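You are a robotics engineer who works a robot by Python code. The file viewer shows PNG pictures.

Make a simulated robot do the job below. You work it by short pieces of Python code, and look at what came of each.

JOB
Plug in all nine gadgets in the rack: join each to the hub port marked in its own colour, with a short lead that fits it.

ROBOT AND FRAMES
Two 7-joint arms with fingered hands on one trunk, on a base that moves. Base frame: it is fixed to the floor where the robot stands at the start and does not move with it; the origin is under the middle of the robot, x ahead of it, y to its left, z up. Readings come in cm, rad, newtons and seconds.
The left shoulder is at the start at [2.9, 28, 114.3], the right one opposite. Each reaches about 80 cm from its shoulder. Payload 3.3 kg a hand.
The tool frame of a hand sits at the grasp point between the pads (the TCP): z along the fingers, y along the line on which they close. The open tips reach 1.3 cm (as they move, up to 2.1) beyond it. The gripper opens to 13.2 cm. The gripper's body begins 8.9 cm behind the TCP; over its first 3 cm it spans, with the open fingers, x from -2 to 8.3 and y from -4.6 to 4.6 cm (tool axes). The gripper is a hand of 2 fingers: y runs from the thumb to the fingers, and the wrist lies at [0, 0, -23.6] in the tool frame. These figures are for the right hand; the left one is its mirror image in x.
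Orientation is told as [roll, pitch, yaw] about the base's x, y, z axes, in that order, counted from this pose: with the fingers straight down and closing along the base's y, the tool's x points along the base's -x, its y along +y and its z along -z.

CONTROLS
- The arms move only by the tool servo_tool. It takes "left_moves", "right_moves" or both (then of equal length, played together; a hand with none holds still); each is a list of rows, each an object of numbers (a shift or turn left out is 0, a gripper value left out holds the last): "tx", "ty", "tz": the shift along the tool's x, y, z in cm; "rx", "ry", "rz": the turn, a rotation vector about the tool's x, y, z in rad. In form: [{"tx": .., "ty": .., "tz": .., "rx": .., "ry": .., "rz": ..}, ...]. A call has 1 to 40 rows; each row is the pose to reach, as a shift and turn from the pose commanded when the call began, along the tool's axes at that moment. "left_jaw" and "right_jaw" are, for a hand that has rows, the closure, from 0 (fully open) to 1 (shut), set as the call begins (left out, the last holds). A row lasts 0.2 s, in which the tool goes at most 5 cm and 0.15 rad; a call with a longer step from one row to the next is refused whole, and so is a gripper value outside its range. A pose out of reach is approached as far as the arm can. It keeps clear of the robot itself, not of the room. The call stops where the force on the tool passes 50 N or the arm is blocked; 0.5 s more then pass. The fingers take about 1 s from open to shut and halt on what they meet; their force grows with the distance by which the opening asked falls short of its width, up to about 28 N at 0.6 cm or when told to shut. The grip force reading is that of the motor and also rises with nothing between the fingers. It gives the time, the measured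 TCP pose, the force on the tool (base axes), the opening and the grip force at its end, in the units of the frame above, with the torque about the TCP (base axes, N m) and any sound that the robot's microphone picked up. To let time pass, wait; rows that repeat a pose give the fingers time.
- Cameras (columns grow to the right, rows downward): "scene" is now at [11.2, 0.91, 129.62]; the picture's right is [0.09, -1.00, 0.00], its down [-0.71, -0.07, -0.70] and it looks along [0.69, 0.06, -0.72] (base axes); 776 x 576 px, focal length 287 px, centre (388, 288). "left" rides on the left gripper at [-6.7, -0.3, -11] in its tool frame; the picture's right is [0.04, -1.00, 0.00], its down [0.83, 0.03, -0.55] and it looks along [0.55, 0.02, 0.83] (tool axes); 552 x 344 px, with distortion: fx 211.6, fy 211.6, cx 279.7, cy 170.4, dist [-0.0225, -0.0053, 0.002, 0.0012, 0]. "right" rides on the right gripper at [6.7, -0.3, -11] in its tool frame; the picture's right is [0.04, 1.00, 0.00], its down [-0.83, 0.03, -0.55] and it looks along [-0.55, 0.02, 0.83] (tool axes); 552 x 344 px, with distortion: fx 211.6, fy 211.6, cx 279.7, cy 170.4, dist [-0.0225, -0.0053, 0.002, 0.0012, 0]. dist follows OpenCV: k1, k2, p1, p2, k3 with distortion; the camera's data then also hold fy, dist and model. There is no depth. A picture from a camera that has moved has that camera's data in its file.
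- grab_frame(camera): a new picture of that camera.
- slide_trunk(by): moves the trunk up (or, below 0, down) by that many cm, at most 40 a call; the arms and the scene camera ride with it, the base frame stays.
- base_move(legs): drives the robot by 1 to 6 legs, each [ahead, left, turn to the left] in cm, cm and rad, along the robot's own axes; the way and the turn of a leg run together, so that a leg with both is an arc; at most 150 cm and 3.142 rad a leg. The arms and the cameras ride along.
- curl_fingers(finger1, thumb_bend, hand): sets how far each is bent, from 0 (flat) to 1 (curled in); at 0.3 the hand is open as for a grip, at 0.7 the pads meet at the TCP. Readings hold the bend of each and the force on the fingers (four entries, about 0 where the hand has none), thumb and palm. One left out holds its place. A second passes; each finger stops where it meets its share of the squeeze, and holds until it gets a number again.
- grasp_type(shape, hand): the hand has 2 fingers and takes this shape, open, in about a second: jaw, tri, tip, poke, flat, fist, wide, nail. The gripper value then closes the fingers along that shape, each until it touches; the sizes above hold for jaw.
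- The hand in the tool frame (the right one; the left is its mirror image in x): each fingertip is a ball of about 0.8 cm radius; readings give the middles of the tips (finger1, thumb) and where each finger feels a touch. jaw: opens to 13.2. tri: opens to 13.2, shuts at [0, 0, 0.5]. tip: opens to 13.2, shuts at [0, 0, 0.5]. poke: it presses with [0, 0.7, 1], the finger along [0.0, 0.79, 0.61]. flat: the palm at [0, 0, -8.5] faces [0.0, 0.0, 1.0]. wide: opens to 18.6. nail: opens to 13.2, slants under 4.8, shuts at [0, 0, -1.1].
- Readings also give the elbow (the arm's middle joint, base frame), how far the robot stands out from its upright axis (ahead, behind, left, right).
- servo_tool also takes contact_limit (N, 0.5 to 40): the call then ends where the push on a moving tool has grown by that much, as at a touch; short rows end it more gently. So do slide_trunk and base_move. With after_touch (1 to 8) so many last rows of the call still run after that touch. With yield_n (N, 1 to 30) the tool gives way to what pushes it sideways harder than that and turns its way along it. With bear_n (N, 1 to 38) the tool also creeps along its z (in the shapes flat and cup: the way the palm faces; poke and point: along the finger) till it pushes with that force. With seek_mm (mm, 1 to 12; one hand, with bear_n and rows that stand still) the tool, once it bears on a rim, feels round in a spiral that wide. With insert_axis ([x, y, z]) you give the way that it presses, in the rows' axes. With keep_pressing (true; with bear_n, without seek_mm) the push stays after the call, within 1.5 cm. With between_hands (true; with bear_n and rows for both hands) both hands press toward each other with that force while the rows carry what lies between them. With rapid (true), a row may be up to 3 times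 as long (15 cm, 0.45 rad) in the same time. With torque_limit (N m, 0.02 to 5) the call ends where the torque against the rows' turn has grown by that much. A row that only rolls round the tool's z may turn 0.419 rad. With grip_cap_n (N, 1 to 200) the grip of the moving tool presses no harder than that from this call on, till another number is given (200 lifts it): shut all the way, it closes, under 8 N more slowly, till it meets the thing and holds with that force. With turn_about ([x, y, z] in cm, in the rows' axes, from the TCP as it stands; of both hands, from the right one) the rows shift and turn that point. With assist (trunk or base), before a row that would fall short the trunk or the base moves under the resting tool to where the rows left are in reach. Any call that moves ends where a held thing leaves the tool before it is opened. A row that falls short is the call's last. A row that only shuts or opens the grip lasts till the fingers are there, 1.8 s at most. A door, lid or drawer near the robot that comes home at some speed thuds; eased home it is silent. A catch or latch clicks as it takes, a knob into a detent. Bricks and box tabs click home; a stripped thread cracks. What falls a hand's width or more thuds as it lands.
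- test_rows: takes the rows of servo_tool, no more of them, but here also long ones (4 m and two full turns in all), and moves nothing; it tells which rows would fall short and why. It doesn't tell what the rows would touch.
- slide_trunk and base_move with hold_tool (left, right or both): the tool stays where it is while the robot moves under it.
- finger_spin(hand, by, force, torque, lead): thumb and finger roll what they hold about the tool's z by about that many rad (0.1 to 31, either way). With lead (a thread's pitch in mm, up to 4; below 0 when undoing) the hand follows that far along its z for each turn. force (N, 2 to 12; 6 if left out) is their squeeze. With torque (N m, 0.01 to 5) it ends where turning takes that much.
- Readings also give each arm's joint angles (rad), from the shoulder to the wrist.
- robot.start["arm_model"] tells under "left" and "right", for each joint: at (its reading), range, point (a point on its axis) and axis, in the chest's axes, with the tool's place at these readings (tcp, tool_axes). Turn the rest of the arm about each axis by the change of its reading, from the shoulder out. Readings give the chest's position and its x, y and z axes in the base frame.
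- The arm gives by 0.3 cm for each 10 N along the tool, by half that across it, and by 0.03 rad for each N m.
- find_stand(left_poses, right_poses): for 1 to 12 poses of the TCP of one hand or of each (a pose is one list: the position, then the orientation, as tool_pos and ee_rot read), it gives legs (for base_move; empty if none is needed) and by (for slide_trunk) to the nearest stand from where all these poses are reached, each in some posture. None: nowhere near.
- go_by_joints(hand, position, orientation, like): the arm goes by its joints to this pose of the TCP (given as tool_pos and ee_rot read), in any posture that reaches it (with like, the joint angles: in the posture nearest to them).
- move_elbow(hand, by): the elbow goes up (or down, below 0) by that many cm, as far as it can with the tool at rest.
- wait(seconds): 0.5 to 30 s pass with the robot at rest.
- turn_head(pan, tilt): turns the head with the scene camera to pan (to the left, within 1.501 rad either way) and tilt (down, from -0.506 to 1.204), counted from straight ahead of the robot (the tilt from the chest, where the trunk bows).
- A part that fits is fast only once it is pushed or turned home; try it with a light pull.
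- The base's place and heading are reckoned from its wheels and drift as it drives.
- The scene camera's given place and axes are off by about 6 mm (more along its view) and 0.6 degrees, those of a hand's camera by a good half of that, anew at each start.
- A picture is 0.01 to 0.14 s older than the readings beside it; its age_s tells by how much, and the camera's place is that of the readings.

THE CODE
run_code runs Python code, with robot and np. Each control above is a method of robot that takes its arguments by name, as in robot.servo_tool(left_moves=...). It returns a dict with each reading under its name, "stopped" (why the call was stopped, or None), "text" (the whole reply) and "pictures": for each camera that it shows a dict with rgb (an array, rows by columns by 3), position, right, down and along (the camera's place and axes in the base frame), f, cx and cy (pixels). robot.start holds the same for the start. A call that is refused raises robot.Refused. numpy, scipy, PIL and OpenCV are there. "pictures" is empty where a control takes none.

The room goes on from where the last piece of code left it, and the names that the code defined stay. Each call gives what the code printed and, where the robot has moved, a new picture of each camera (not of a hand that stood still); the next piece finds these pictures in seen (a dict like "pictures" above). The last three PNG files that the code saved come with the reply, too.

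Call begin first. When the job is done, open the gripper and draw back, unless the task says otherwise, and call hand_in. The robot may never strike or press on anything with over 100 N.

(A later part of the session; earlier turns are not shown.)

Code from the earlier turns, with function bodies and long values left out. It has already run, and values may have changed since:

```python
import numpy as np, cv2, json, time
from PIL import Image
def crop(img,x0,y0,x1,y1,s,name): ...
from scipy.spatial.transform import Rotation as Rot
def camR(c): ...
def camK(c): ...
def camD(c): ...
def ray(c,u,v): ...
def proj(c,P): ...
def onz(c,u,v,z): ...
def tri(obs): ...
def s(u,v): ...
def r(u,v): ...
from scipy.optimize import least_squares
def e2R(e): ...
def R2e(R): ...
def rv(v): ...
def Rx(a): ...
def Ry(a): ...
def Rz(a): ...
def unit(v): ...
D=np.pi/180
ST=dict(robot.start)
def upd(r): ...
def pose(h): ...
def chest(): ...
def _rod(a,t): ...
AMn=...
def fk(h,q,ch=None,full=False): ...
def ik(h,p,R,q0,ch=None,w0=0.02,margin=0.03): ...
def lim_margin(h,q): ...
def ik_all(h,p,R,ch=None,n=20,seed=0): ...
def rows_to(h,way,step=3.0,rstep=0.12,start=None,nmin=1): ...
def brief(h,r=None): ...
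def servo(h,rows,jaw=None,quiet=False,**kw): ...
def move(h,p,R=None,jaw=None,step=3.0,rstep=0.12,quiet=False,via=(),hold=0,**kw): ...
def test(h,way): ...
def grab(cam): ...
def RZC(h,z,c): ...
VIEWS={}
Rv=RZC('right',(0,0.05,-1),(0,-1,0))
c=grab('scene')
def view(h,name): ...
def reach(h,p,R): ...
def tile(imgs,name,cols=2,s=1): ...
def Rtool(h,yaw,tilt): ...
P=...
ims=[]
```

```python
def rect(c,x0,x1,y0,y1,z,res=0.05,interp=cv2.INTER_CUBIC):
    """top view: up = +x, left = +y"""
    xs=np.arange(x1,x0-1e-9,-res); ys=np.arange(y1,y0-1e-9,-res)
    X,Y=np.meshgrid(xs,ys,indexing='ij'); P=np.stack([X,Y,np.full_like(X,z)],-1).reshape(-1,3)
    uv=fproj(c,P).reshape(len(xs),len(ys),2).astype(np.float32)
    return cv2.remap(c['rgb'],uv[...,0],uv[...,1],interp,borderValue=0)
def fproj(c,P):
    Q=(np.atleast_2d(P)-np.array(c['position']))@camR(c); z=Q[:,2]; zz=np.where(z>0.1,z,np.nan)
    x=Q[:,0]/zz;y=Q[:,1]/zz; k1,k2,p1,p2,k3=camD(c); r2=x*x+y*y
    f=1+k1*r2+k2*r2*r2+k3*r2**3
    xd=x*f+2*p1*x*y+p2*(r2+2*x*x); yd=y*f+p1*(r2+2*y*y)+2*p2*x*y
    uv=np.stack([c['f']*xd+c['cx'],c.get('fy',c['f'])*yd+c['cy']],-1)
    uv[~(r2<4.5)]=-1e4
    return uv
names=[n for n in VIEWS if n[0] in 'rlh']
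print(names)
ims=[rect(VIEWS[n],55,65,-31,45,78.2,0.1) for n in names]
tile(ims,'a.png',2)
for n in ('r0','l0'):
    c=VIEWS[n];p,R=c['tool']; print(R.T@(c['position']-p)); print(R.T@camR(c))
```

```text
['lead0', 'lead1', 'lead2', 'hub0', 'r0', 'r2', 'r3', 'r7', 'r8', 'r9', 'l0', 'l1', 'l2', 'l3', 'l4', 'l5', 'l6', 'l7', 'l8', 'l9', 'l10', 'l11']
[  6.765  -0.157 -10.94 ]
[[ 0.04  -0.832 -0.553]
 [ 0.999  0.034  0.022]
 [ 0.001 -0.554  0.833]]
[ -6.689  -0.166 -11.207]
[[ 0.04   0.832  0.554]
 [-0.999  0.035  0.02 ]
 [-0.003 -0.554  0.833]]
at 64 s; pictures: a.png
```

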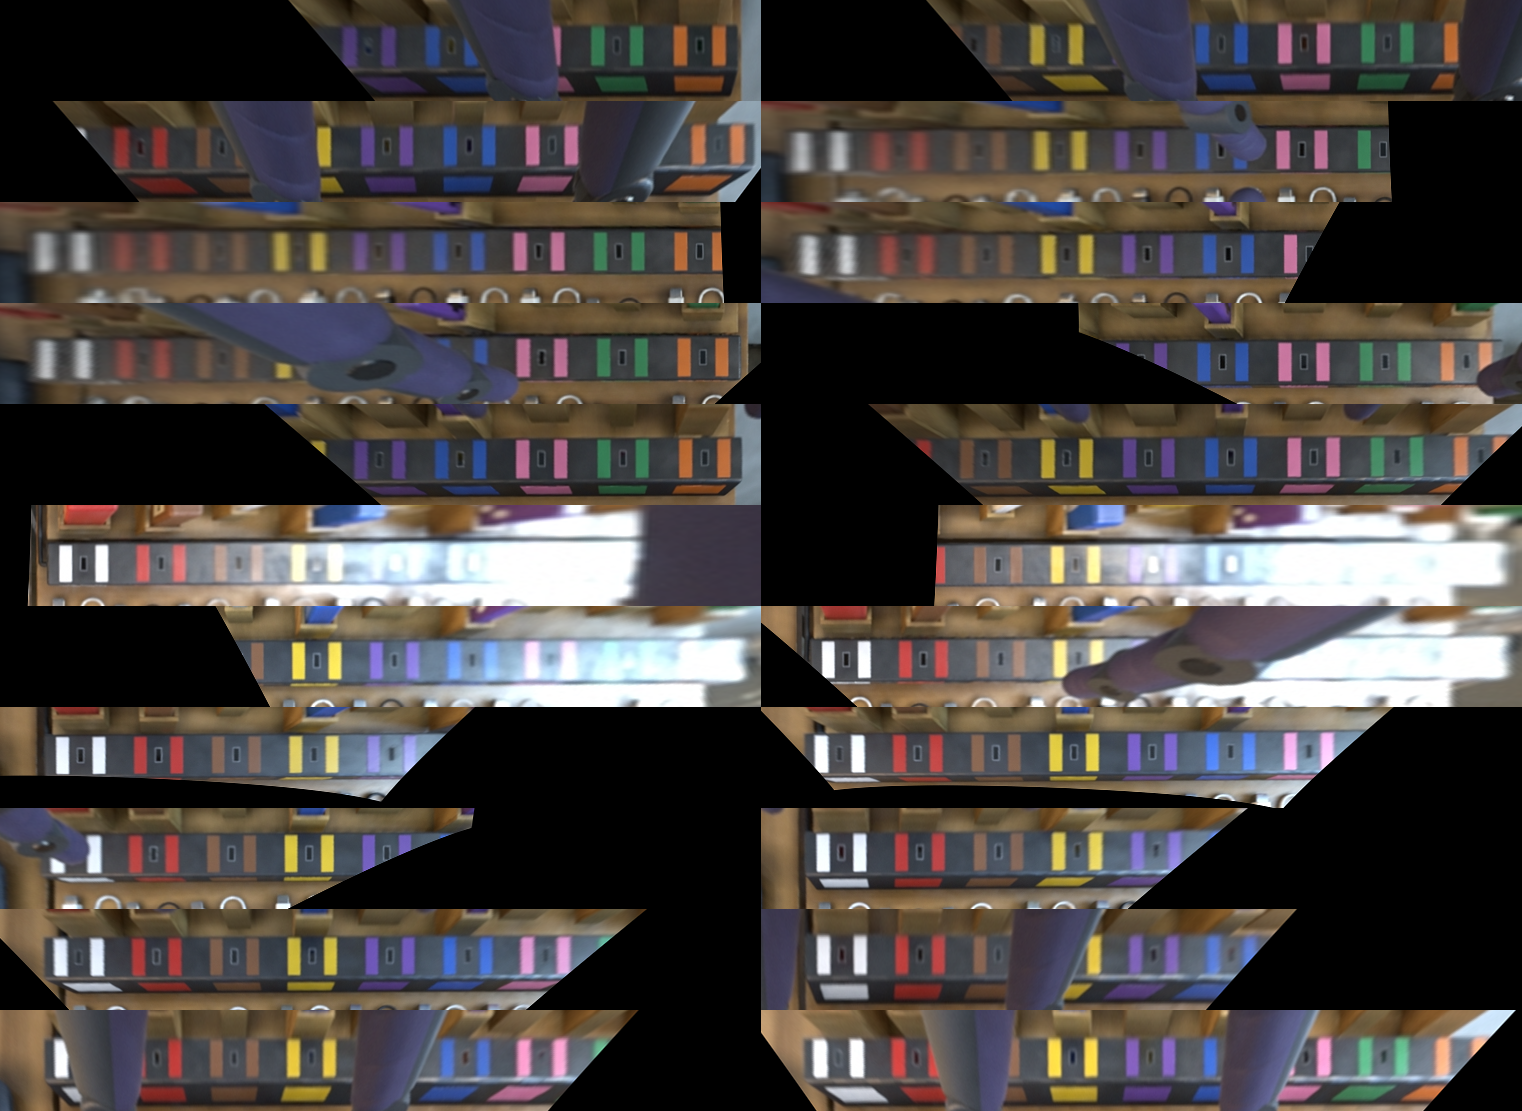

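```python
for n in names:
    c=VIEWS[n];p,R=c['tool']; print(n,R.T@(c['position']-p), Rot.from_matrix(R.T@camR(c)).as_euler('xyz'))
COL=['white','red','brown','yellow','purple','blue','pink','green','orange']
PCOL=dict(white=(235,235,235),red=(190,50,50),brown=(130,85,60),yellow=(215,185,50),purple=(105,70,160),blue=(50,85,175),pink=(210,120,165),green=(55,135,85),orange=(205,115,50))
def find_patch(c,x,y,z,col,rad=1.2,res=0.04,lx=3.7,ly=1.3):
    hx,hy=lx/2+0.25,ly/2+0.55
    im=rect(c,x-hx-rad,x+hx+rad,y-hy-rad,y+hy+rad,z,res).astype(np.float32)
    if (im.sum(-1)==0).mean()>0.25: return None
    v=unit(np.array(PCOL[col],float)-60); 
    if col!='white': v=unit(v-0.6*v.mean())
    g=im@v.astype(np.float32)
    nx,ny=int(round(2*hx/res))+1,int(round(2*hy/res))+1
    X,Y=np.meshgrid((np.arange(nx)-(nx-1)/2)*res,(np.arange(ny)-(ny-1)/2)*res,indexing='ij')
    T=cv2.GaussianBlur(((abs(X)<lx/2)&(abs(Y)<ly/2)).astype(np.float32),(0,0),0.07/res)
    M=cv2.matchTemplate(g,T,cv2.TM_CCOEFF_NORMED); i,j=np.unravel_index(M.argmax(),M.shape)
    if i in(0,M.shape[0]-1) or j in(0,M.shape[1]-1): return None
    sub=lambda a,b,c_:0.5*(a-c_)/(a-2*b+c_-1e-9)
    di=sub(M[i-1,j],M[i,j],M[i+1,j]);dj=sub(M[i,j-1],M[i,j],M[i,j+1])
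    px=x+hx+rad-(i+di+(nx-1)/2)*res; py=y+hy+rad-(j+dj+(ny-1)/2)*res
    return np.array([px,py,z]),M[i,j]
HUB=dict(x=60.0,y=7.0,z=78.2,yaw=0.,pitch=7.9,dy=1.85)
def hubpt(H,k,s=0):
    d=(4-k)*H['pitch']+s*H['dy']; return np.array([H['x']-np.sin(H['yaw'])*d,H['y']+np.cos(H['yaw'])*d,H['z']])
def detect_hub(c,H,rad=1.2,thr=0.9,maxd=32):
    o=[]
    for k,col in enumerate(COL):
        for s_ in(1,-1):
            P=hubpt(H,k,s_)
            if np.linalg.norm(P-c['position'])>maxd: continue
            uv=fproj(c,P)[0]
            if not(5<uv[0]<c['rgb'].shape[1]-5 and 5<uv[1]<c['rgb'].shape[0]-5): continue
            f=find_patch(c,*P,col,rad)
            if f and f[1]>thr: o.append((k,s_,fproj(c,f[0])[0],f[1],f[0]))
    return o
OBS={n:detect_hub(VIEWS[n],HUB) for n in names}
for n in names: print(n,len(OBS[n]),[(k,s_,round(q,2)) for k,s_,_,q,_ in OBS[n]][:6])
```

```text
Traceback (most recent call last):
  File "code15", line 3, in <module>
    c=VIEWS[n];p,R=c['tool']; print(n,R.T@(c['position']-p), Rot.from_matrix(R.T@camR(c)).as_euler('xyz'))
                   ~^^^^^^^^
KeyError: 'tool'
at 64 s; pictures: none, as the robot has not moved
```

```python
for n in names:
    c=VIEWS[n]
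    if 'tool' not in c: c['hand']='right'; continue
    p,R=c['tool']; print(n,R.T@(c['position']-p), Rot.from_matrix(R.T@camR(c)).as_euler('xyz'))
COL=['white','red','brown','yellow','purple','blue','pink','green','orange']
PCOL=dict(white=(235,235,235),red=(190,50,50),brown=(130,85,60),yellow=(215,185,50),purple=(105,70,160),blue=(50,85,175),pink=(210,120,165),green=(55,135,85),orange=(205,115,50))
def find_patch(c,x,y,z,col,rad=1.2,res=0.04,lx=3.7,ly=1.3):
    hx,hy=lx/2+0.25,ly/2+0.55
    im=rect(c,x-hx-rad,x+hx+rad,y-hy-rad,y+hy+rad,z,res).astype(np.float32)
    if (im.sum(-1)==0).mean()>0.25: return None
    v=unit(np.array(PCOL[col],float)-60); 
    if col!='white': v=unit(v-0.6*v.mean())
    g=im@v.astype(np.float32)
    nx,ny=int(round(2*hx/res))+1,int(round(2*hy/res))+1
    X,Y=np.meshgrid((np.arange(nx)-(nx-1)/2)*res,(np.arange(ny)-(ny-1)/2)*res,indexing='ij')
    T=cv2.GaussianBlur(((abs(X)<lx/2)&(abs(Y)<ly/2)).astype(np.float32),(0,0),0.07/res)
    M=cv2.matchTemplate(g,T,cv2.TM_CCOEFF_NORMED); i,j=np.unravel_index(M.argmax(),M.shape)
    if i in(0,M.shape[0]-1) or j in(0,M.shape[1]-1): return None
    sub=lambda a,b,c_:0.5*(a-c_)/(a-2*b+c_-1e-9)
    di=sub(M[i-1,j],M[i,j],M[i+1,j]);dj=sub(M[i,j-1],M[i,j],M[i,j+1])
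    px=x+hx+rad-(i+di+(nx-1)/2)*res; py=y+hy+rad-(j+dj+(ny-1)/2)*res
    return np.array([px,py,z]),M[i,j]
HUB=dict(x=60.0,y=7.0,z=78.2,yaw=0.,pitch=7.9,dy=1.85)
def hubpt(H,k,s=0):
    d=(4-k)*H['pitch']+s*H['dy']; return np.array([H['x']-np.sin(H['yaw'])*d,H['y']+np.cos(H['yaw'])*d,H['z']])
def detect_hub(c,H,rad=1.2,thr=0.9,maxd=32):
    o=[]
    for k,col in enumerate(COL):
        for s_ in(1,-1):
            P=hubpt(H,k,s_)
            if np.linalg.norm(P-c['position'])>maxd: continue
            uv=fproj(c,P)[0]
            if not(5<uv[0]<c['rgb'].shape[1]-5 and 5<uv[1]<c['rgb'].shape[0]-5): continue
            f=find_patch(c,*P,col,rad)
            if f and f[1]>thr: o.append((k,s_,fproj(c,f[0])[0],f[1],f[0]))
    return o
OBS={n:detect_hub(VIEWS[n],HUB) for n in names}
for n in names: print(n,len(OBS[n]),[(k,s_,round(float(q),2)) for k,s_,_,q,_ in OBS[n]][:6])
```

```text
r0 [  6.765  -0.157 -10.94 ] [-0.587 -0.001  1.53 ]
r2 [  6.83   -0.358 -11.23 ] [-0.584  0.     1.528]
r3 [  6.788  -0.308 -10.925] [-0.586  0.001  1.53 ]
r7 [  6.771  -0.404 -11.068] [-0.586  0.002  1.53 ]
r8 [  6.859  -0.332 -11.077] [-0.588 -0.001  1.531]
r9 [  6.76   -0.224 -11.25 ] [-0.584 -0.002  1.531]
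l0 [ -6.689  -0.166 -11.207] [-0.587  0.003 -1.531]
l1 [ -6.801  -0.103 -11.102] [-0.584 -0.    -1.532]
l2 [ -6.651  -0.216 -11.   ] [-0.584  0.001 -1.528]
l3 [ -6.81   -0.155 -10.98 ] [-0.587 -0.002 -1.531]
l4 [ -6.755  -0.395 -11.205] [-0.584  0.    -1.531]
l5 [ -6.566  -0.414 -11.116] [-0.586 -0.002 -1.532]
l6 [ -6.715  -0.371 -11.171] [-0.587 -0.001 -1.53 ]
l7 [ -6.502  -0.334 -11.103] [-0.584 -0.002 -1.53 ]
l8 [ -6.758  -0.265 -10.982] [-0.586  0.001 -1.531]
l9 [ -6.728  -0.209 -11.306] [-0.588 -0.001 -1.53 ]
l10 [ -6.747  -0.492 -10.968] [-0.587  0.001 -1.533]
l11 [ -6.629  -0.413 -11.135] [-0.584  0.001 -1.53 ]
lead0 4 [(7, 1, 0.98), (7, -1, 0.97), (8, 1, 0.96), (8, -1, 0.96)]
lead1 6 [(5, 1, 0.97), (5, -1, 0.97), (6, 1, 0.97), (6, -1, 0.96), (7, 1, 0.98), (7, -1, 0.97)]
lead2 5 [(3, -1, 0.96), (4, 1, 0.97), (4, -1, 0.97), (5, 1, 0.97), (5, -1, 0.97)]
hub0 5 [(4, -1, 0.97), (5, 1, 0.96), (6, 1, 0.98), (6, -1, 0.98), (7, 1, 0.98)]
r0 6 [(5, -1, 0.96), (6, 1, 0.98), (6, -1, 0.98), (7, 1, 0.98), (7, -1, 0.99), (8, 1, 0.99)]
r2 6 [(3, -1, 0.97), (4, 1, 0.97), (4, -1, 0.98), (5, 1, 0.98), (5, -1, 0.98), (6, 1, 0.98)]
r3 6 [(6, 1, 0.98), (6, -1, 0.98), (7, 1, 0.99), (7, -1, 0.99), (8, 1, 0.99), (8, -1, 0.99)]
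r7 7 [(5, 1, 0.99), (5, -1, 0.99), (6, 1, 0.99), (6, -1, 0.99), (7, 1, 0.98), (7, -1, 0.98)]
r8 9 [(4, -1, 0.98), (5, 1, 0.98), (5, -1, 0.98), (6, 1, 0.98), (6, -1, 0.98), (7, 1, 0.99)]
r9 7 [(2, -1, 0.95), (3, 1, 0.98), (3, -1, 0.98), (4, 1, 0.98), (4, -1, 0.98), (5, 1, 0.98)]
l0 0 []
l1 0 []
l2 0 []
l3 0 []
l4 1 [(4, 1, 0.9)]
l5 6 [(3, -1, 0.99), (4, 1, 0.98), (4, -1, 0.98), (5, 1, 0.97), (5, -1, 0.96), (6, 1, 0.96)]
l6 7 [(0, -1, 0.97), (1, 1, 0.97), (1, -1, 0.98), (2, 1, 0.98), (2, -1, 0.98), (3, 1, 0.99)]
l7 0 []
l8 8 [(2, -1, 0.96), (3, 1, 0.99), (3, -1, 0.98), (4, 1, 0.98), (4, -1, 0.97), (5, 1, 0.96)]
l9 0 []
l10 3 [(2, -1, 0.95), (3, 1, 0.97), (3, -1, 0.97)]
l11 5 [(3, 1, 0.97), (3, -1, 0.97), (4, 1, 0.97), (4, -1, 0.97), (5, 1, 0.96)]
at 64 s; pictures: none, as the robot has not moved
```

```python
CAL={'right':np.zeros(6),'left':np.zeros(6),'scene':np.zeros(6)}
def cal(c,x=None):
    """camera data with the fitted mount correction"""
    if c.get('calibrated'): c=c['raw']
    x=CAL[c['hand']] if x is None else x
    R=camR(c); d=dict(c); d['position']=np.array(c['position'])+R@x[:3]; R2=R@rv(x[3:6])
    d['right'],d['down'],d['along']=R2.T; d['calibrated']=True; d['raw']=c; return d
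HK=['x','y','z','yaw','pitch','dy']
def ba():
    def res(v):
        H=dict(zip(HK,v[12:])); o=[]
        for n in names:
            if not OBS[n]: continue
            c=cal(VIEWS[n],v[:6] if VIEWS[n]['hand']=='right' else v[6:12])
            P=np.array([hubpt(H,k,s_) for k,s_,*_ in OBS[n]]); uv=np.array([a[2] for a in OBS[n]])
            o.append((fproj(c,P)-uv).ravel())
        o.append(np.r_[v[0:3],v[6:9]]/0.5*0.3); o.append(np.r_[v[3:6],v[9:12]]/0.01*0.3)
        return np.concatenate(o)
    s_=least_squares(res,np.r_[CAL['right'],CAL['left'],[HUB[k] for k in HK]],loss='soft_l1',f_scale=0.7)
    CAL['right'],CAL['left']=s_.x[:6],s_.x[6:12]; HUB.update(zip(HK,s_.x[12:]))
    print('rms',np.sqrt(np.mean(res(s_.x)**2)),CAL,HUB)
for it in range(3):
    ba(); OBS={n:detect_hub(cal(VIEWS[n]),HUB,thr=0.93) for n in names}
ba()
for n in names:
    if OBS[n]:
        e=np.array([onz(cal(VIEWS[n]),*a[2],HUB['z'])-hubpt(HUB,a[0],a[1]) for a in OBS[n]]); print(n,len(e),e.mean(0)[:2],e.std(0)[:2])
```

```text
rms 0.5463921055639769 {'right': array([ 0.444, -0.167,  0.85 , -0.007, -0.001,  0.006]), 'left': array([ 0.366, -0.149, -0.64 ,  0.007, -0.003,  0.004]), 'scene': array([0., 0., 0., 0., 0., 0.])} {'x': np.float64(59.578309751934036), 'y': np.float64(6.402439667144098), 'z': np.float64(78.52060242192107), 'yaw': np.float64(-0.0027649396897011405), 'pitch': np.float64(7.727360576905109), 'dy': np.float64(1.8084634047610466)}
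rms 0.663598051820148 {'right': array([ 0.37 , -0.205,  0.814, -0.01 ,  0.004,  0.007]), 'left': array([ 0.456, -0.136, -0.675,  0.007, -0.005,  0.003]), 'scene': array([0., 0., 0., 0., 0., 0.])} {'x': np.float64(59.519067252382555), 'y': np.float64(6.436382672317439), 'z': np.float64(78.61637403892107), 'yaw': np.float64(-0.0007316811551392262), 'pitch': np.float64(7.726258482276369), 'dy': np.float64(1.807381515148264)}
rms 0.6660398925581744 {'right': array([ 0.365, -0.211,  0.818, -0.01 ,  0.004,  0.007]), 'left': array([ 0.457, -0.14 , -0.671,  0.007, -0.005,  0.003]), 'scene': array([0., 0., 0., 0., 0., 0.])} {'x': np.float64(59.51910609055504), 'y': np.float64(6.436512570469189), 'z': np.float64(78.6110778843572), 'yaw': np.float64(-0.0007575875411145834), 'pitch': np.float64(7.72632230526393), 'dy': np.float64(1.8075346832941028)}
rms 0.6658637509076702 {'right': array([ 0.365, -0.21 ,  0.817, -0.01 ,  0.004,  0.007]), 'left': array([ 0.457, -0.14 , -0.671,  0.007, -0.005,  0.003]), 'scene': array([0., 0., 0., 0., 0., 0.])} {'x': np.float64(59.519119044637556), 'y': np.float64(6.43649610229697), 'z': np.float64(78.6113268241022), 'yaw': np.float64(-0.0007557815514888959), 'pitch': np.float64(7.726329278953376), 'dy': np.float64(1.807514621725481)}
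lead0 4 [-0.014  0.058] [0.05  0.007]
lead1 7 [0.169 0.037] [0.045 0.029]
lead2 7 [-0.011 -0.021] [0.059 0.041]
hub0 6 [-0.033  0.005] [0.033 0.027]
r0 6 [-0.013 -0.067] [0.017 0.041]
r2 6 [-0.029 -0.009] [0.015 0.021]
r3 6 [-0.023 -0.094] [0.004 0.04 ]
r7 7 [ 0.041 -0.011] [0.013 0.036]
r8 10 [-0.025  0.018] [0.024 0.048]
r9 13 [ 0.014 -0.025] [0.029 0.043]
l0 4 [ 0.035 -0.038] [0.004 0.004]
l1 4 [-0.089  0.206] [0.007 0.027]
l2 5 [-0.04   0.042] [0.051 0.007]
l3 7 [-0.095 -0.062] [0.016 0.021]
l4 8 [-0.075  0.011] [0.003 0.011]
l5 13 [0.092 0.007] [0.02  0.041]
l6 7 [ 0.065 -0.021] [0.017 0.018]
l7 8 [ 0.138 -0.035] [0.026 0.025]
l8 13 [-0.172  0.086] [0.051 0.095]
l9 5 [ 0.168 -0.123] [0.005 0.033]
l10 6 [-0.052  0.06 ] [0.016 0.043]
l11 5 [0.023 0.016] [0.023 0.013]
at 64 s; pictures: none, as the robot has not moved
```

```python
def ba2(free_f=False):
    nn=[n for n in names if OBS[n]]
    def mk(n,v,i):
        c=cal(VIEWS[n],v[:6] if VIEWS[n]['hand']=='right' else v[6:12]); d=v[20+6*i:26+6*i]
        c['position']=c['position']+d[:3]; R=rv(d[3:])@camR(c); c['right'],c['down'],c['along']=R.T
        f=1+v[18 if c['hand']=='right' else 19]; c['f']=c['f']*f; c['fy']=c['fy']*f
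        return c
    def res(v):
        H=dict(zip(HK,v[12:18])); o=[]
        for i,n in enumerate(nn):
            c=mk(n,v,i); P=np.array([hubpt(H,k,s_) for k,s_,*_ in OBS[n]]); uv=np.array([a[2] for a in OBS[n]])
            o.append((fproj(c,P)-uv).ravel()/0.15); d=v[20+6*i:26+6*i]; o.append(d[:3]/0.08); o.append(d[3:]/0.0013)
        o.append(np.r_[v[0:3],v[6:9]]/0.5); o.append(np.r_[v[3:6],v[9:12]]/0.008); o.append(v[18:20]/(0.02 if free_f else 1e-5))
        return np.concatenate(o)
    s_=least_squares(res,np.r_[CAL['right'],CAL['left'],[HUB[k] for k in HK],0,0,np.zeros(6*len(nn))],loss='soft_l1',f_scale=2,x_scale='jac')
    v=s_.x; print('cost',s_.cost,v[:6],v[6:12],v[12:18],v[18:20])
    return v,{n:mk(n,v,i) for i,n in enumerate(nn)},nn
v,CV,nn=ba2(True)
v,CV,nn=ba2(False)
for i,n in enumerate(nn):
    c=VIEWS[n]; s_=''
    if 'tool' in c:
        p,R=c['tool']; s_=p+R@np.array([6.7 if c['hand']=='right' else -6.7,-0.3,-11.08])-c['position']
    print(n,v[20+6*i:23+6*i],v[23+6*i:26+6*i]*1000,s_)
CAL['right'],CAL['left']=v[:6],v[6:12]; HUB.update(zip(HK,map(float,v[12:18])))
```

```text
cost 135.85883242269983 [ 0.465 -0.135  0.675 -0.007  0.     0.005] [ 0.435 -0.204 -0.566  0.004 -0.004  0.004] [59.534  6.442 78.602 -0.002  7.716  1.805] [ 0.005 -0.003]
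cost 137.40842225848598 [ 0.471 -0.093  0.785 -0.006 -0.     0.005] [ 0.439 -0.219 -0.629  0.003 -0.004  0.004] [59.533  6.444 78.6   -0.002  7.716  1.805] [ 0. -0.]
lead0 [ 0.007 -0.029 -0.009] [-0.913  0.022  0.367] 
lead1 [-0.08  -0.016 -0.062] [ 0.105  0.595 -0.204] 
lead2 [-0.061  0.024  0.036] [-0.323  0.027  0.43 ] 
hub0 [ 0.003 -0.006  0.026] [ 0.172 -0.031 -2.172] 
r0 [0.015 0.04  0.088] [ 0.415 -0.122  1.244] [0.143 0.064 0.14 ]
r2 [ 0.047  0.054 -0.041] [-0.008 -0.202 -0.49 ] [ 0.028  0.162 -0.125]
r3 [0.014 0.093 0.08 ] [ 0.488 -0.136 -0.327] [0.063 0.064 0.154]
r7 [-0.045  0.025 -0.014] [0.116 0.253 0.829] [0.114 0.055 0.011]
r8 [-0.008 -0.018  0.017] [ 0.107 -0.025  0.398] [0.148 0.032 0.058]
r9 [ 0.064  0.029 -0.12 ] [ 1.424  0.077 -0.079] [ 0.115 -0.076 -0.139]
l0 [-0.001  0.046  0.003] [ 0.276  0.002 -0.118] [ 0.134  0.011 -0.126]
l1 [ 0.098 -0.106  0.07 ] [-0.751 -0.457  0.21 ] [ 0.197 -0.104 -0.004]
l2 [-0.012 -0.025 -0.038] [-0.43   0.124  3.927] [0.042 0.097 0.069]
l3 [0.066 0.063 0.06 ] [ 0.764 -0.426  0.311] [0.17  0.046 0.11 ]
l4 [ 0.051 -0.026  0.003] [-0.693 -0.271 -0.821] [ 0.085 -0.095 -0.107]
l5 [-0.092 -0.036 -0.037] [ 0.482  0.508 -0.477] [-0.114 -0.114 -0.08 ]
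l6 [-0.065 -0.03  -0.007] [ 0.625  0.344 -0.859] [ 0.062 -0.046 -0.087]
l7 [-0.102  0.004 -0.019] [ 0.015  0.429 -1.267] [-0.178 -0.034 -0.09 ]
l8 [ 0.056 -0.089  0.099] [-0.603 -0.524  0.674] [0.022 0.034 0.112]
l9 [-0.002  0.07  -0.109] [0.26  0.523 0.44 ] [ 0.028  0.092 -0.226]
l10 [-0.009 -0.047  0.03 ] [-0.553 -0.123 -1.074] [ 0.048 -0.192  0.113]
l11 [ 0.041 -0.023 -0.063] [-0.432  0.165  0.371] [-0.071 -0.113 -0.054]
at 64 s; pictures: none, as the robot has not moved
```

```python
GN=['red','brown','white','blue','yellow','purple','orange','pink','green']
G0={'red':(68.4,37.6,83.5),'brown':(68.4,29.8,83),'white':(68.4,22,85),'blue':(68.3,14.2,82.5),'yellow':(68.5,6.6,85),'purple':(68.5,-1.2,82.5),'orange':(68.5,-9,84),'pink':(68.4,-16.8,85),'green':(68.2,-24.5,84)}
GV={'red':['l0','l3','l4','l5','l7'],'brown':['l3','l4','l6','l7'],'white':['l1','l2','l3','l4','l5'],'blue':['l1','l2','l4','l5','l6'],'yellow':['l1','l2','l5','l6','r2'],'purple':['r2','r7','r9','l5'],'orange':['hub0','r0','r2','r3','r7'],'pink':['r0','r3','r7','r8'],'green':['r0','r3','r7','r8']}
ims=[]
for g in GN:
    x,y,z=G0[g]
    for j in range(5):
        ims.append(rect(CV[GV[g][j]],x-3,x+3,y-2.5,y+2.5,z,0.03) if j<len(GV[g]) else np.zeros((10,10,3),np.uint8))
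ims2=[ims[i*5+j] for j in range(5) for i in range(9)]
tile(ims2,'a.png',9)
```

```text
at 64 s; pictures: a.png
```

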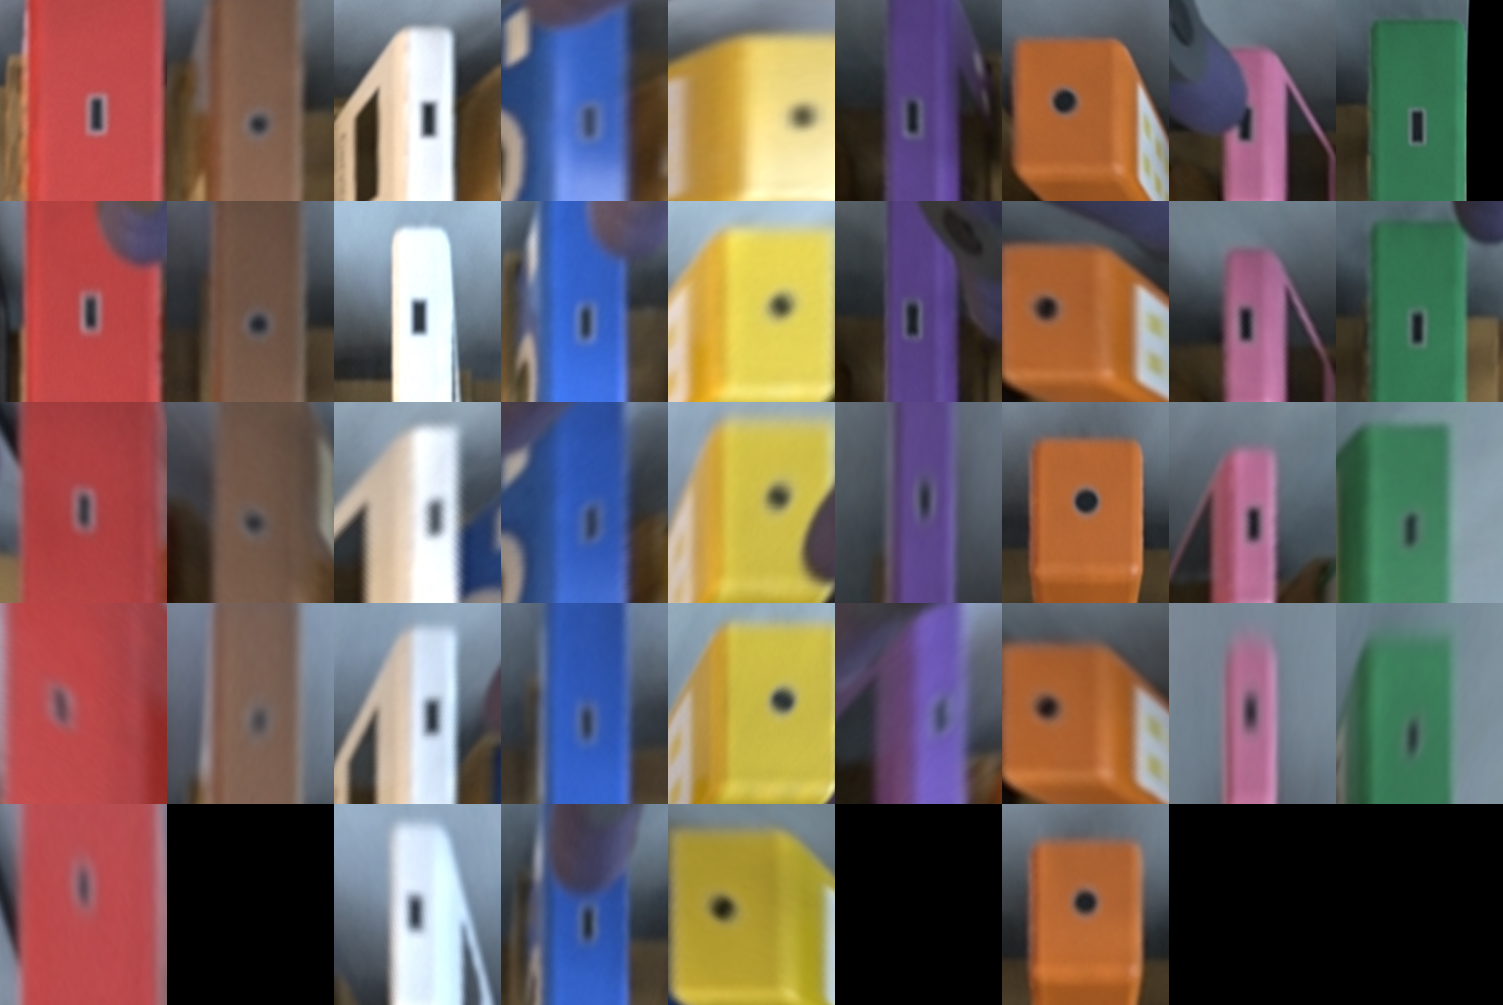

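```python
TP={'red':[(97,114),(91,313),(84,510),(61,705),(84,885)],'brown':[(259,124),(259,324),(254,523),(259,720)],'white':[(429,119),(419,316),(436,516),(432,717),(415,913)],
'blue':[(590,122),(586,323),(591,522),(586,722),(588,922)],'yellow':[(803,116),(781,305),(778,497),(782,700),(723,908)],'purple':[(912,118),(912,319),(924,498),(941,717)],
'orange':[(1064,101),(1046,308),(1086,501),(1047,708),(1085,902)],'pink':[(1245,125),(1246,325),(1254,523),(1251,712)],'green':[(1417,126),(1417,328),(1410,529),(1413,737)]}
GP={}
for i,g in enumerate(GN):
    x,y,z=G0[g]; ob=[]
    for j,(u,v_) in enumerate(TP[g]):
        P=np.array([x+3-(v_-201*j)*0.03,y+2.5-(u-167*i)*0.03,z]); c=CV[GV[g][j]]; ob.append((c,*fproj(c,P)[0]))
    GP[g],e=tri(ob); print(g,GP[g],e)
ims=[rect(CV[n],38,58,y-12,y+12,76.6,0.03) for n,y in(('lead0',-19),('lead1',-11),('r0',-19),('r3',-19))]
tile(ims,'a.png',2)
```

```text
red [67.599 37.301 84.148] [0.03, 0.04, 0.0, 0.01, 0.02]
brown [67.594 29.573 83.15 ] [0.02, 0.02, 0.02, 0.01]
white [67.581 21.872 85.447] [0.04, 0.04, 0.02, 0.04, 0.01]
blue [67.571 14.163 82.655] [0.01, 0.05, 0.01, 0.0, 0.04]
yellow [67.602  6.437 85.832] [0.02, 0.05, 0.02, 0.03, 0.02]
purple [67.527 -1.275 83.054] [0.02, 0.01, 0.0, 0.02]
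orange [67.539 -8.991 85.152] [0.02, 0.01, 0.02, 0.02, 0.02]
pink [ 67.51  -16.717  85.253] [0.02, 0.01, 0.03, 0.02]
green [ 67.53  -24.434  83.816] [0.01, 0.02, 0.03, 0.03]
at 64 s; pictures: a.png
```

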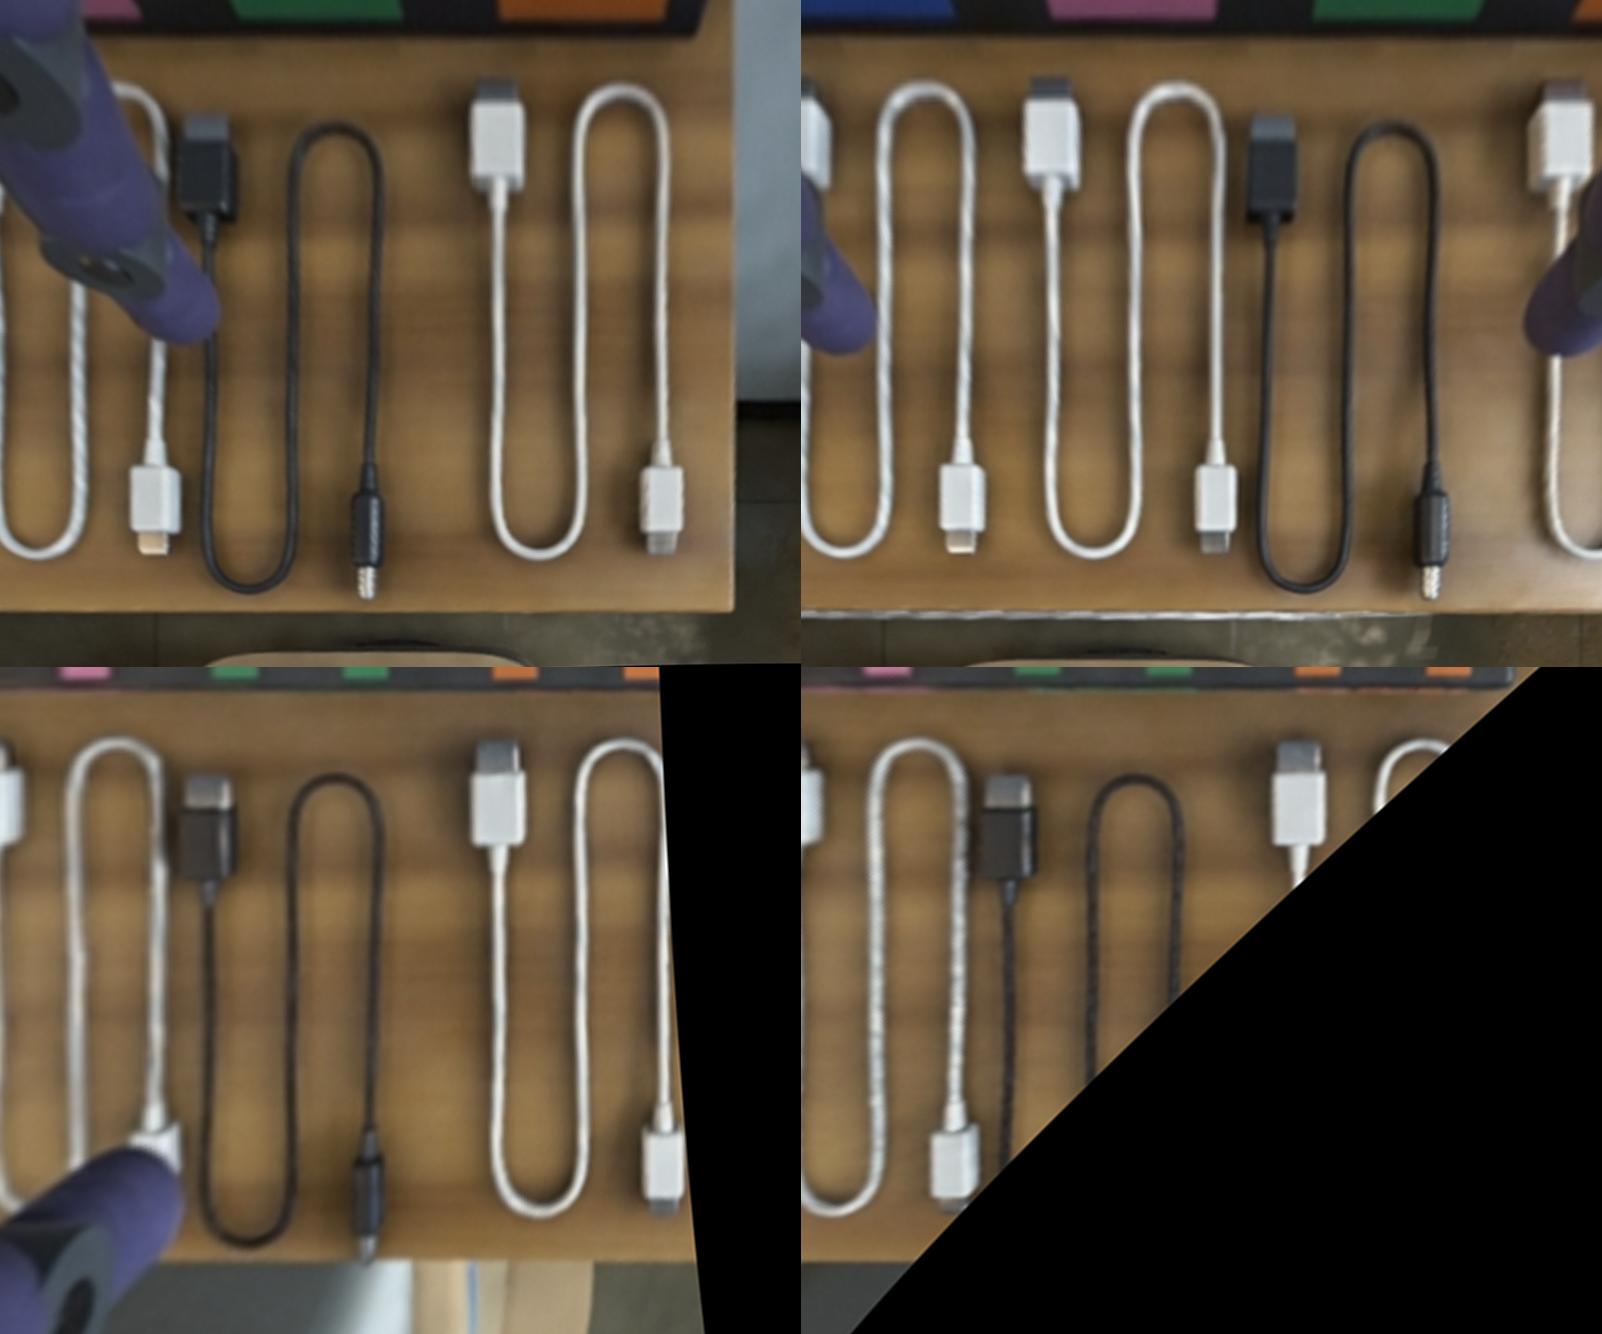

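```python
def ik_c(h,p,R,q0,ch=None,iters=25):
    """IK, then slide in the null space away from the joint limits"""
    ch=ch or chest(); q,e=ik(h,p,R,q0,ch)
    if e>0.05: return q,e
    m=AMn[h]
    cost=lambda q:np.sum(1/(lim_margin(h,q)+0.05)**2)
    st=0.2
    for i in range(iters):
        pp,RR,P,A=fk(h,q,ch,True); J=np.r_[np.cross(A,pp-P).T,20*A.T]; n=np.linalg.svd(J)[2][-1]
        best=None
        for s_ in(1,-1):
            q2,e2=ik(h,p,R,q+s_*st*n,ch)
            if e2<0.05 and cost(q2)<cost(q)-1e-3: best=q2;break
        if best is None:
            st/=2
            if st<0.04: break
        else: q=best
    return q,e
SEEDS={'right':[[1.9,0.3,-2.1,1.5,-1.1,0.3,1.3],[0.6,0.2,0,1.0,0,-1.4,1.5],[0.6,0.2,0,1.0,0,-1.4,-1.5],[1.2,0.5,-1.0,1.0,-0.5,-0.8,0],[1.2,0.5,-1.0,1.0,-0.5,-0.8,2.5],[1.2,0.5,-1.0,1.0,-0.5,-0.8,-2.5],[1.9,0.3,-2.1,1.5,-1.1,0.3,-1.8]]}
SEEDS['left']=SEEDS['right']
def best_q(h,p,R,ch=None):
    o=[]
    for s0 in SEEDS[h]:
        q,e=ik(h,np.array(p,float),R,s0,ch)
        if e<0.05: o.append(q)
    if not o: return None
    o.sort(key=lambda q:-lim_margin(h,q).min())
    o=[ik_c(h,np.array(p,float),R,q,ch)[0] for q in o[:2]]
    return max(o,key=lambda q:lim_margin(h,q).min())
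cp,cR=chest(); t0=time.time()
def fmap(h,n,x,z_,zd,cd,dzs,ys):
    for dz in dzs:
        o=[]
        for y in ys:
            q=best_q(h,(x,y,z_),RZC(h,zd,cd),(cp+[0,0,dz],cR)); o.append('%.2f'%lim_margin(h,q).min() if q is not None else ' -- ')
        print(n,dz,o)
ys=(-35,-25,-15,-5,5)
for t in(35,50):
    th=t*D; fmap('right','pickS%d'%t,42.5,77.3,(-np.sin(th),0,-np.cos(th)),(0,0,-1 if t<46 else 1),(0,10,20),ys)
print(time.time()-t0)
```

```text
pickS35 0 ['0.07', '0.16', '0.15', ' -- ', ' -- ']
pickS35 10 ['0.15', '0.12', '0.18', ' -- ', ' -- ']
pickS35 20 [' -- ', ' -- ', ' -- ', ' -- ', ' -- ']
pickS50 0 [' -- ', ' -- ', ' -- ', ' -- ', ' -- ']
pickS50 10 [' -- ', ' -- ', ' -- ', ' -- ', ' -- ']
pickS50 20 [' -- ', ' -- ', ' -- ', ' -- ', ' -- ']
11.75249195098877
at 64 s; pictures: none, as the robot has not moved
```

```python
CMD={}
def fuse(h,gain=0.3):
    p,R=pose(h)
    if h in CMD and np.linalg.norm(CMD[h][0]-p)<0.6:
        pc,Rc=CMD[h]; w=Rot.from_matrix(Rc.T@R).as_rotvec()
        if np.linalg.norm(w)<0.03: CMD[h]=(pc+gain*(p-pc),Rc@rv(gain*w)); return
    CMD[h]=(p,R)
def move(h,p,R=None,jaw=None,step=3.0,rstep=0.12,quiet=False,via=(),hold=0,**kw):
    if h not in CMD or np.linalg.norm(CMD[h][0]-pose(h)[0])>0.6: fuse(h)
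    way=[(np.array(a,float),b) for a,b in list(via)+[(p,R)]]
    rows=rows_to(h,way,step,rstep,start=CMD[h]); assert len(rows)+hold<=40,len(rows)
    Rl=CMD[h][1]
    for a,b in way: Rl=Rl if b is None else b
    r=servo(h,rows+[rows[-1]]*hold,jaw,quiet,**kw)
    if r['stopped'] or 'bear_n' in kw or 'yield_n' in kw: CMD.pop(h)
    else: CMD[h]=(way[-1][0],Rl)
    fuse(h)
    if 'short' in r['text']: print('SHORT:',[l for l in r['text'].split('\n') if 'short' in l])
    return r
def here(h):
    if h not in CMD or np.linalg.norm(CMD[h][0]-pose(h)[0])>0.6: fuse(h)
    return CMD[h][0].copy(),CMD[h][1].copy()
def jaw(h,v,n=5,**kw):
    r=servo(h,[{}]*n,v,**kw); return r
def gapj(g): return 1-g/13.2
move('left',(46,16,95),Rtool('left',0,0),step=4)
move('left',(48,12,98),Rtool('left',-90,40),step=4)
move('right',(48,-2,100),Rtool('right',90,0),step=4,jaw=gapj(1.6),via=[((48,-15,100),Rtool('right',45,0))],hold=5)
ims=[]
for sh in('jaw','tip','nail'):
    upd(robot.grasp_type(shape=sh,hand='right'))
    jaw('right',gapj(1.6),n=8); print(sh,ST['right_fingertips'],ST['right_bend'])
    ims+= [grab('right')['rgb'][100:300,150:400],grab('left')['rgb'][40:240,150:400]]
tile(ims,'a.png',2,3)
```

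```text
left pos [46.13 16.18 95.14] rot [-0.001, -0.003, -3.136] F [0.0, 0.3, -0.2] gap 13.17 grip 0.1 q [ 2.22  0.32 -1.95  1.88 -1.23  0.49  1.54] | stop: None
left pos [48.26 12.04 98.14] rot [0.0, 0.701, 1.566] F [-0.1, -0.3, -0.2] gap 13.17 grip 0.0 q [ 2.09  0.79 -1.96  1.95 -0.69  0.51 -0.17] | stop: None
right pos [ 48.26  -1.79 100.09] rot [0.003, 0.006, 1.571] F [0.5, 0.2, 0.0] gap 1.76 grip 0.1 q [ 2.37 -0.22 -2.09  1.34 -1.05  0.88  0.02] | stop: None
right pos [ 48.26  -1.79 100.1 ] rot [0.003, 0.006, 1.571] F [0.8, 0.2, 0.2] gap 1.57 grip 0.0 q [ 2.37 -0.22 -2.09  1.33 -1.05  0.88  0.02] | stop: None
jaw [[0.04, 1.66, 0.62], [0.02, -1.68, 0.42]] [0.65, 0.65]
right pos [ 48.26  -1.79 100.1 ] rot [0.003, 0.006, 1.571] F [-0.6, -0.1, -0.7] gap 1.62 grip 0.0 q [ 2.37 -0.22 -2.09  1.33 -1.05  0.88  0.02] | stop: None
tip [[-0.02, 1.62, 0.54], [0.01, -1.71, 0.5]] [0.65, 0.65]
right pos [ 48.26  -1.78 100.1 ] rot [0.003, 0.006, 1.571] F [0.0, -1.0, 0.1] gap 1.52 grip 0.0 q [ 2.37 -0.22 -2.09  1.33 -1.05  0.88  0.02] | stop: None
nail [[0.06, 1.57, -1.06], [-0.05, -1.74, -1.16]] [0.71, 0.55]
at 88 s; pictures: scene, right, left, a.png
```

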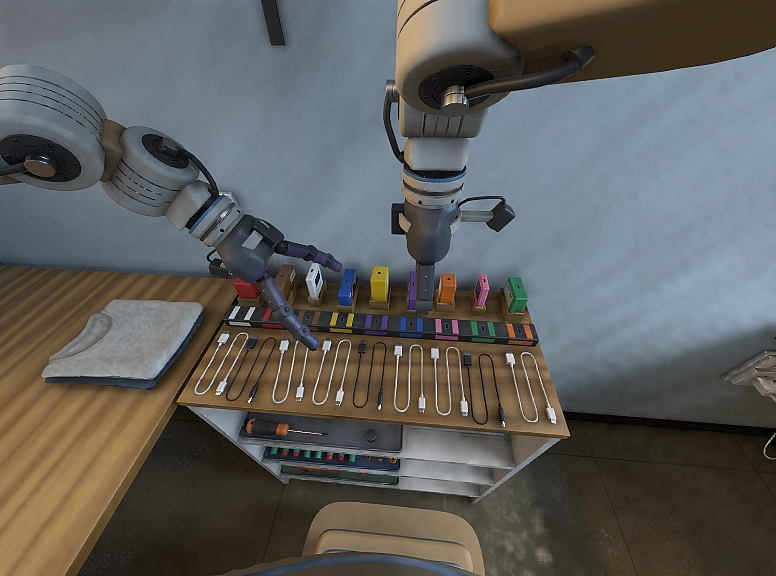

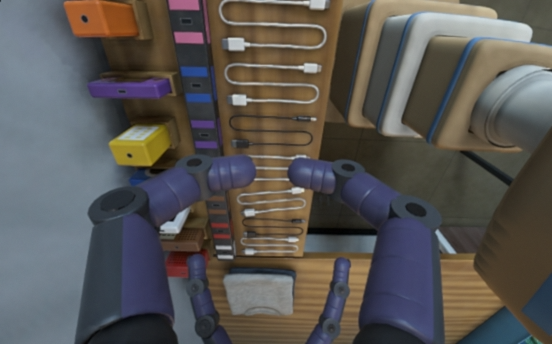

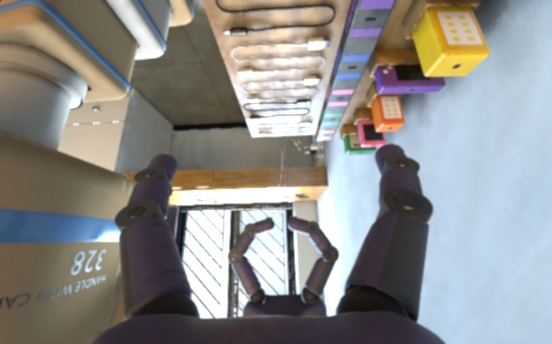

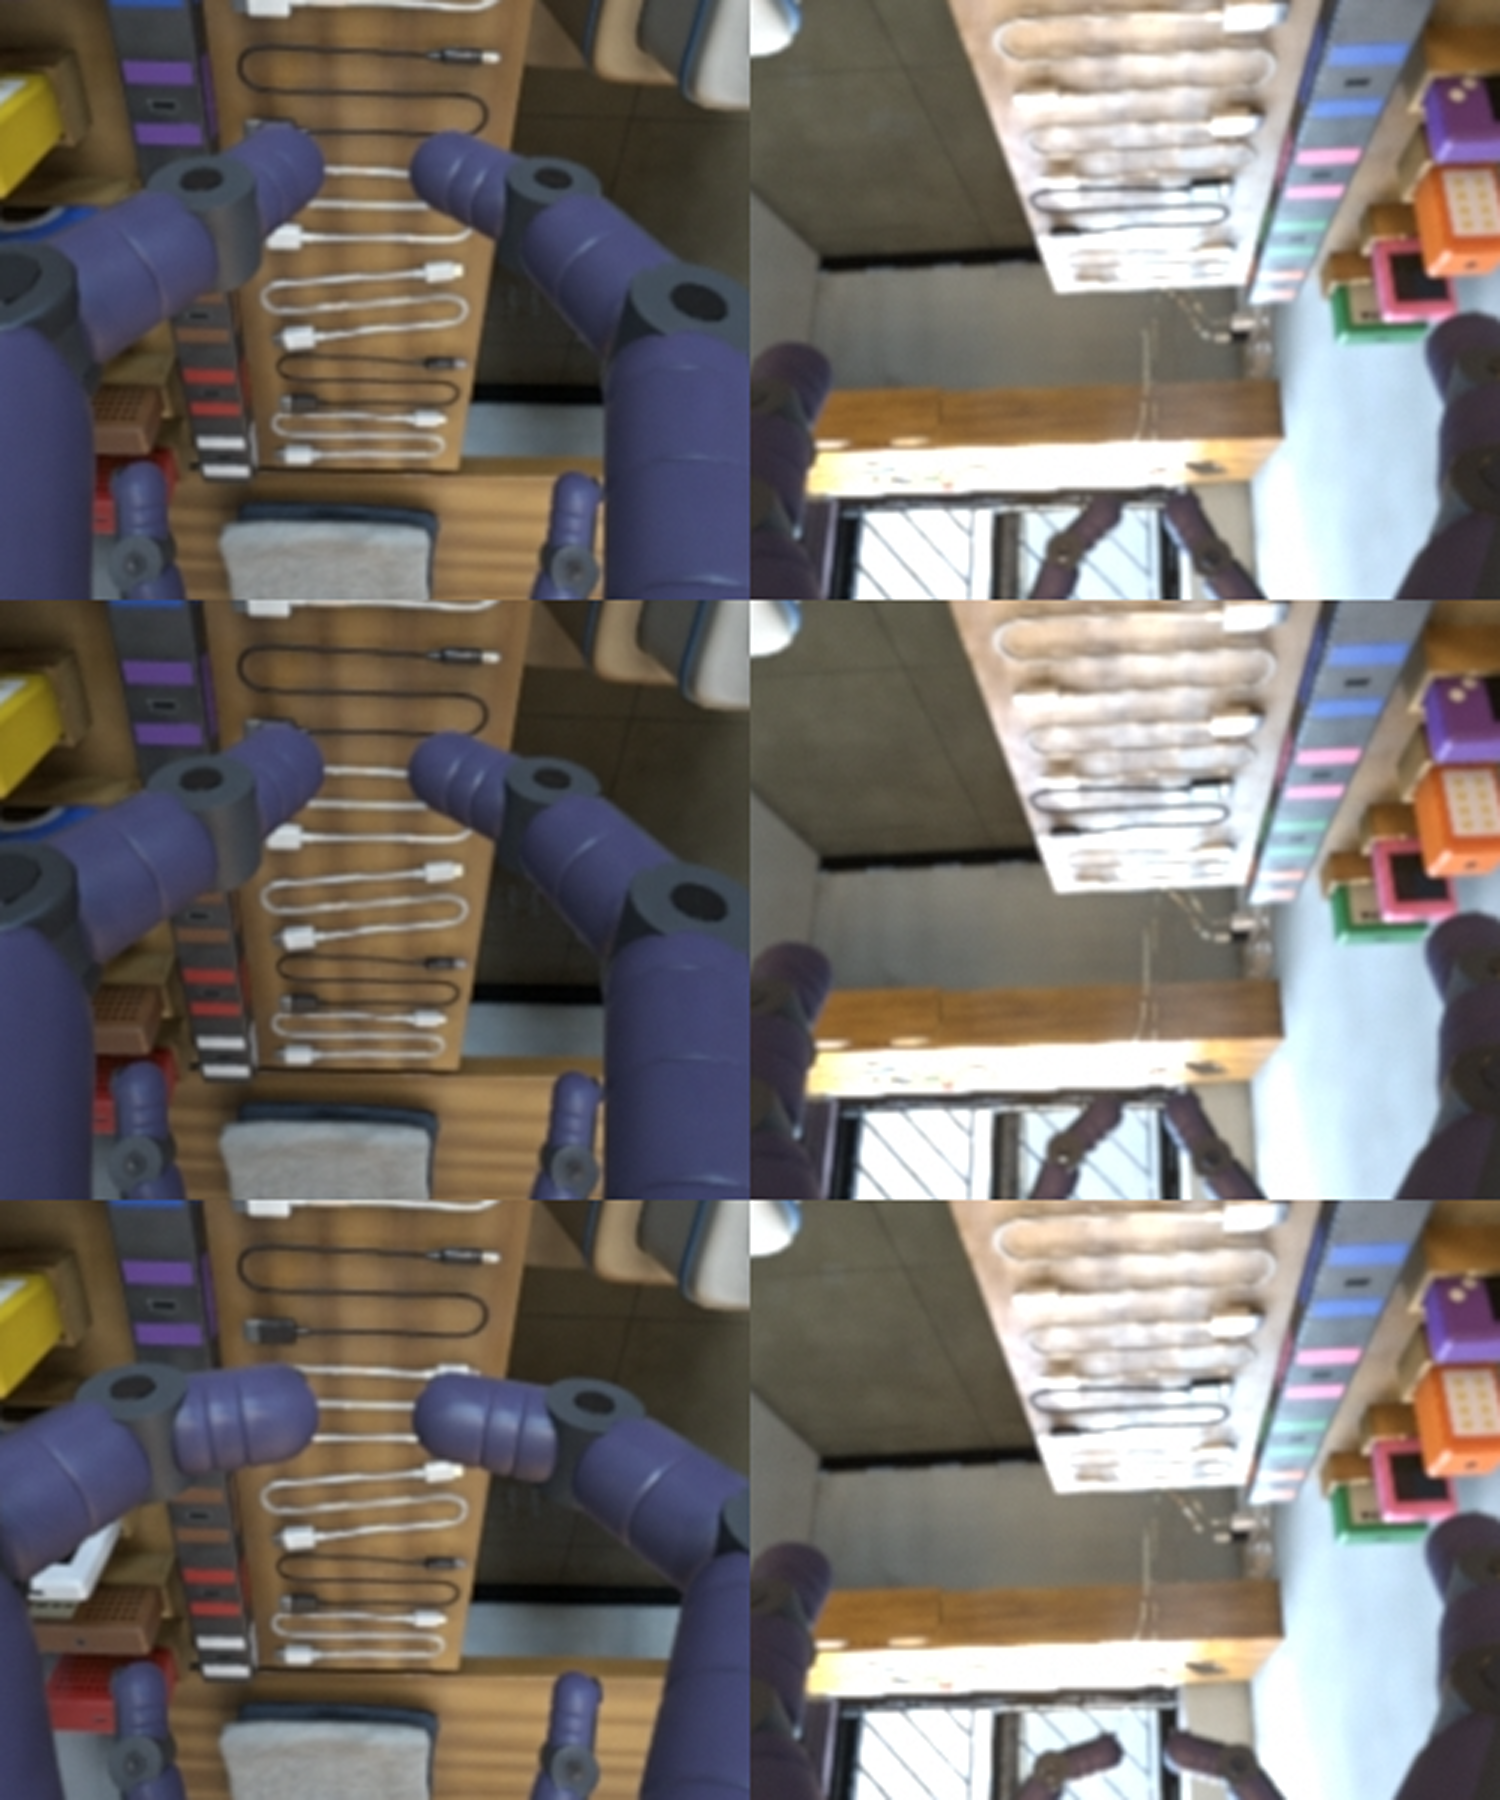

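```python
upd(robot.grasp_type(shape='jaw',hand='right'))
move('left',(42,32,100),Rtool('left',-20,10),step=4)
ims=[]
for i,(p,yaw,tilt) in enumerate([((48,-20,88),90,30),((48,-22,80.5),90,58),((44,-22,80.5),90,58)]):
    R=Rtool('right',yaw,tilt); ok,t=reach('right',p,R)
    if not ok: print(i,t); break
    move('right',p,R,step=3,contact_limit=6)
    c=view('right','side%d'%i); ims.append(c['rgb'][0:250,60:500])
tile(ims[1:],'a.png',1,3)
```

```text
left pos [ 41.86  31.86 100.09] rot [-0.001, 0.172, 2.796] F [0.6, 0.3, 0.3] gap 13.17 grip 0.0 q [ 2.6   0.94 -2.09  2.31 -1.33  0.47  0.97] | stop: None
right pos [ 48.07 -19.93  87.99] rot [0.007, -0.519, 1.571] F [0.4, 0.0, 0.4] gap 13.13 grip 0.0 q [ 2.03  0.83 -2.17  1.92 -0.74  0.41 -0.4 ] | stop: None
right pos [ 48.12 -22.1   80.57] rot [-0.003, -1.013, 1.574] F [-0.1, 0.2, 0.2] gap 13.13 grip 0.0 q [ 1.52  1.01 -2.12  1.58 -0.26  0.75 -0.75] | stop: None
right pos [ 44.21 -21.77  80.53] rot [-0.003, -1.012, 1.574] F [-1.0, -0.9, 0.5] gap 13.13 grip 0.2 q [ 1.52  1.11 -2.13  1.75 -0.28  0.66 -0.79] | stop: None
at 109 s; pictures: scene, right, left, a.png
```

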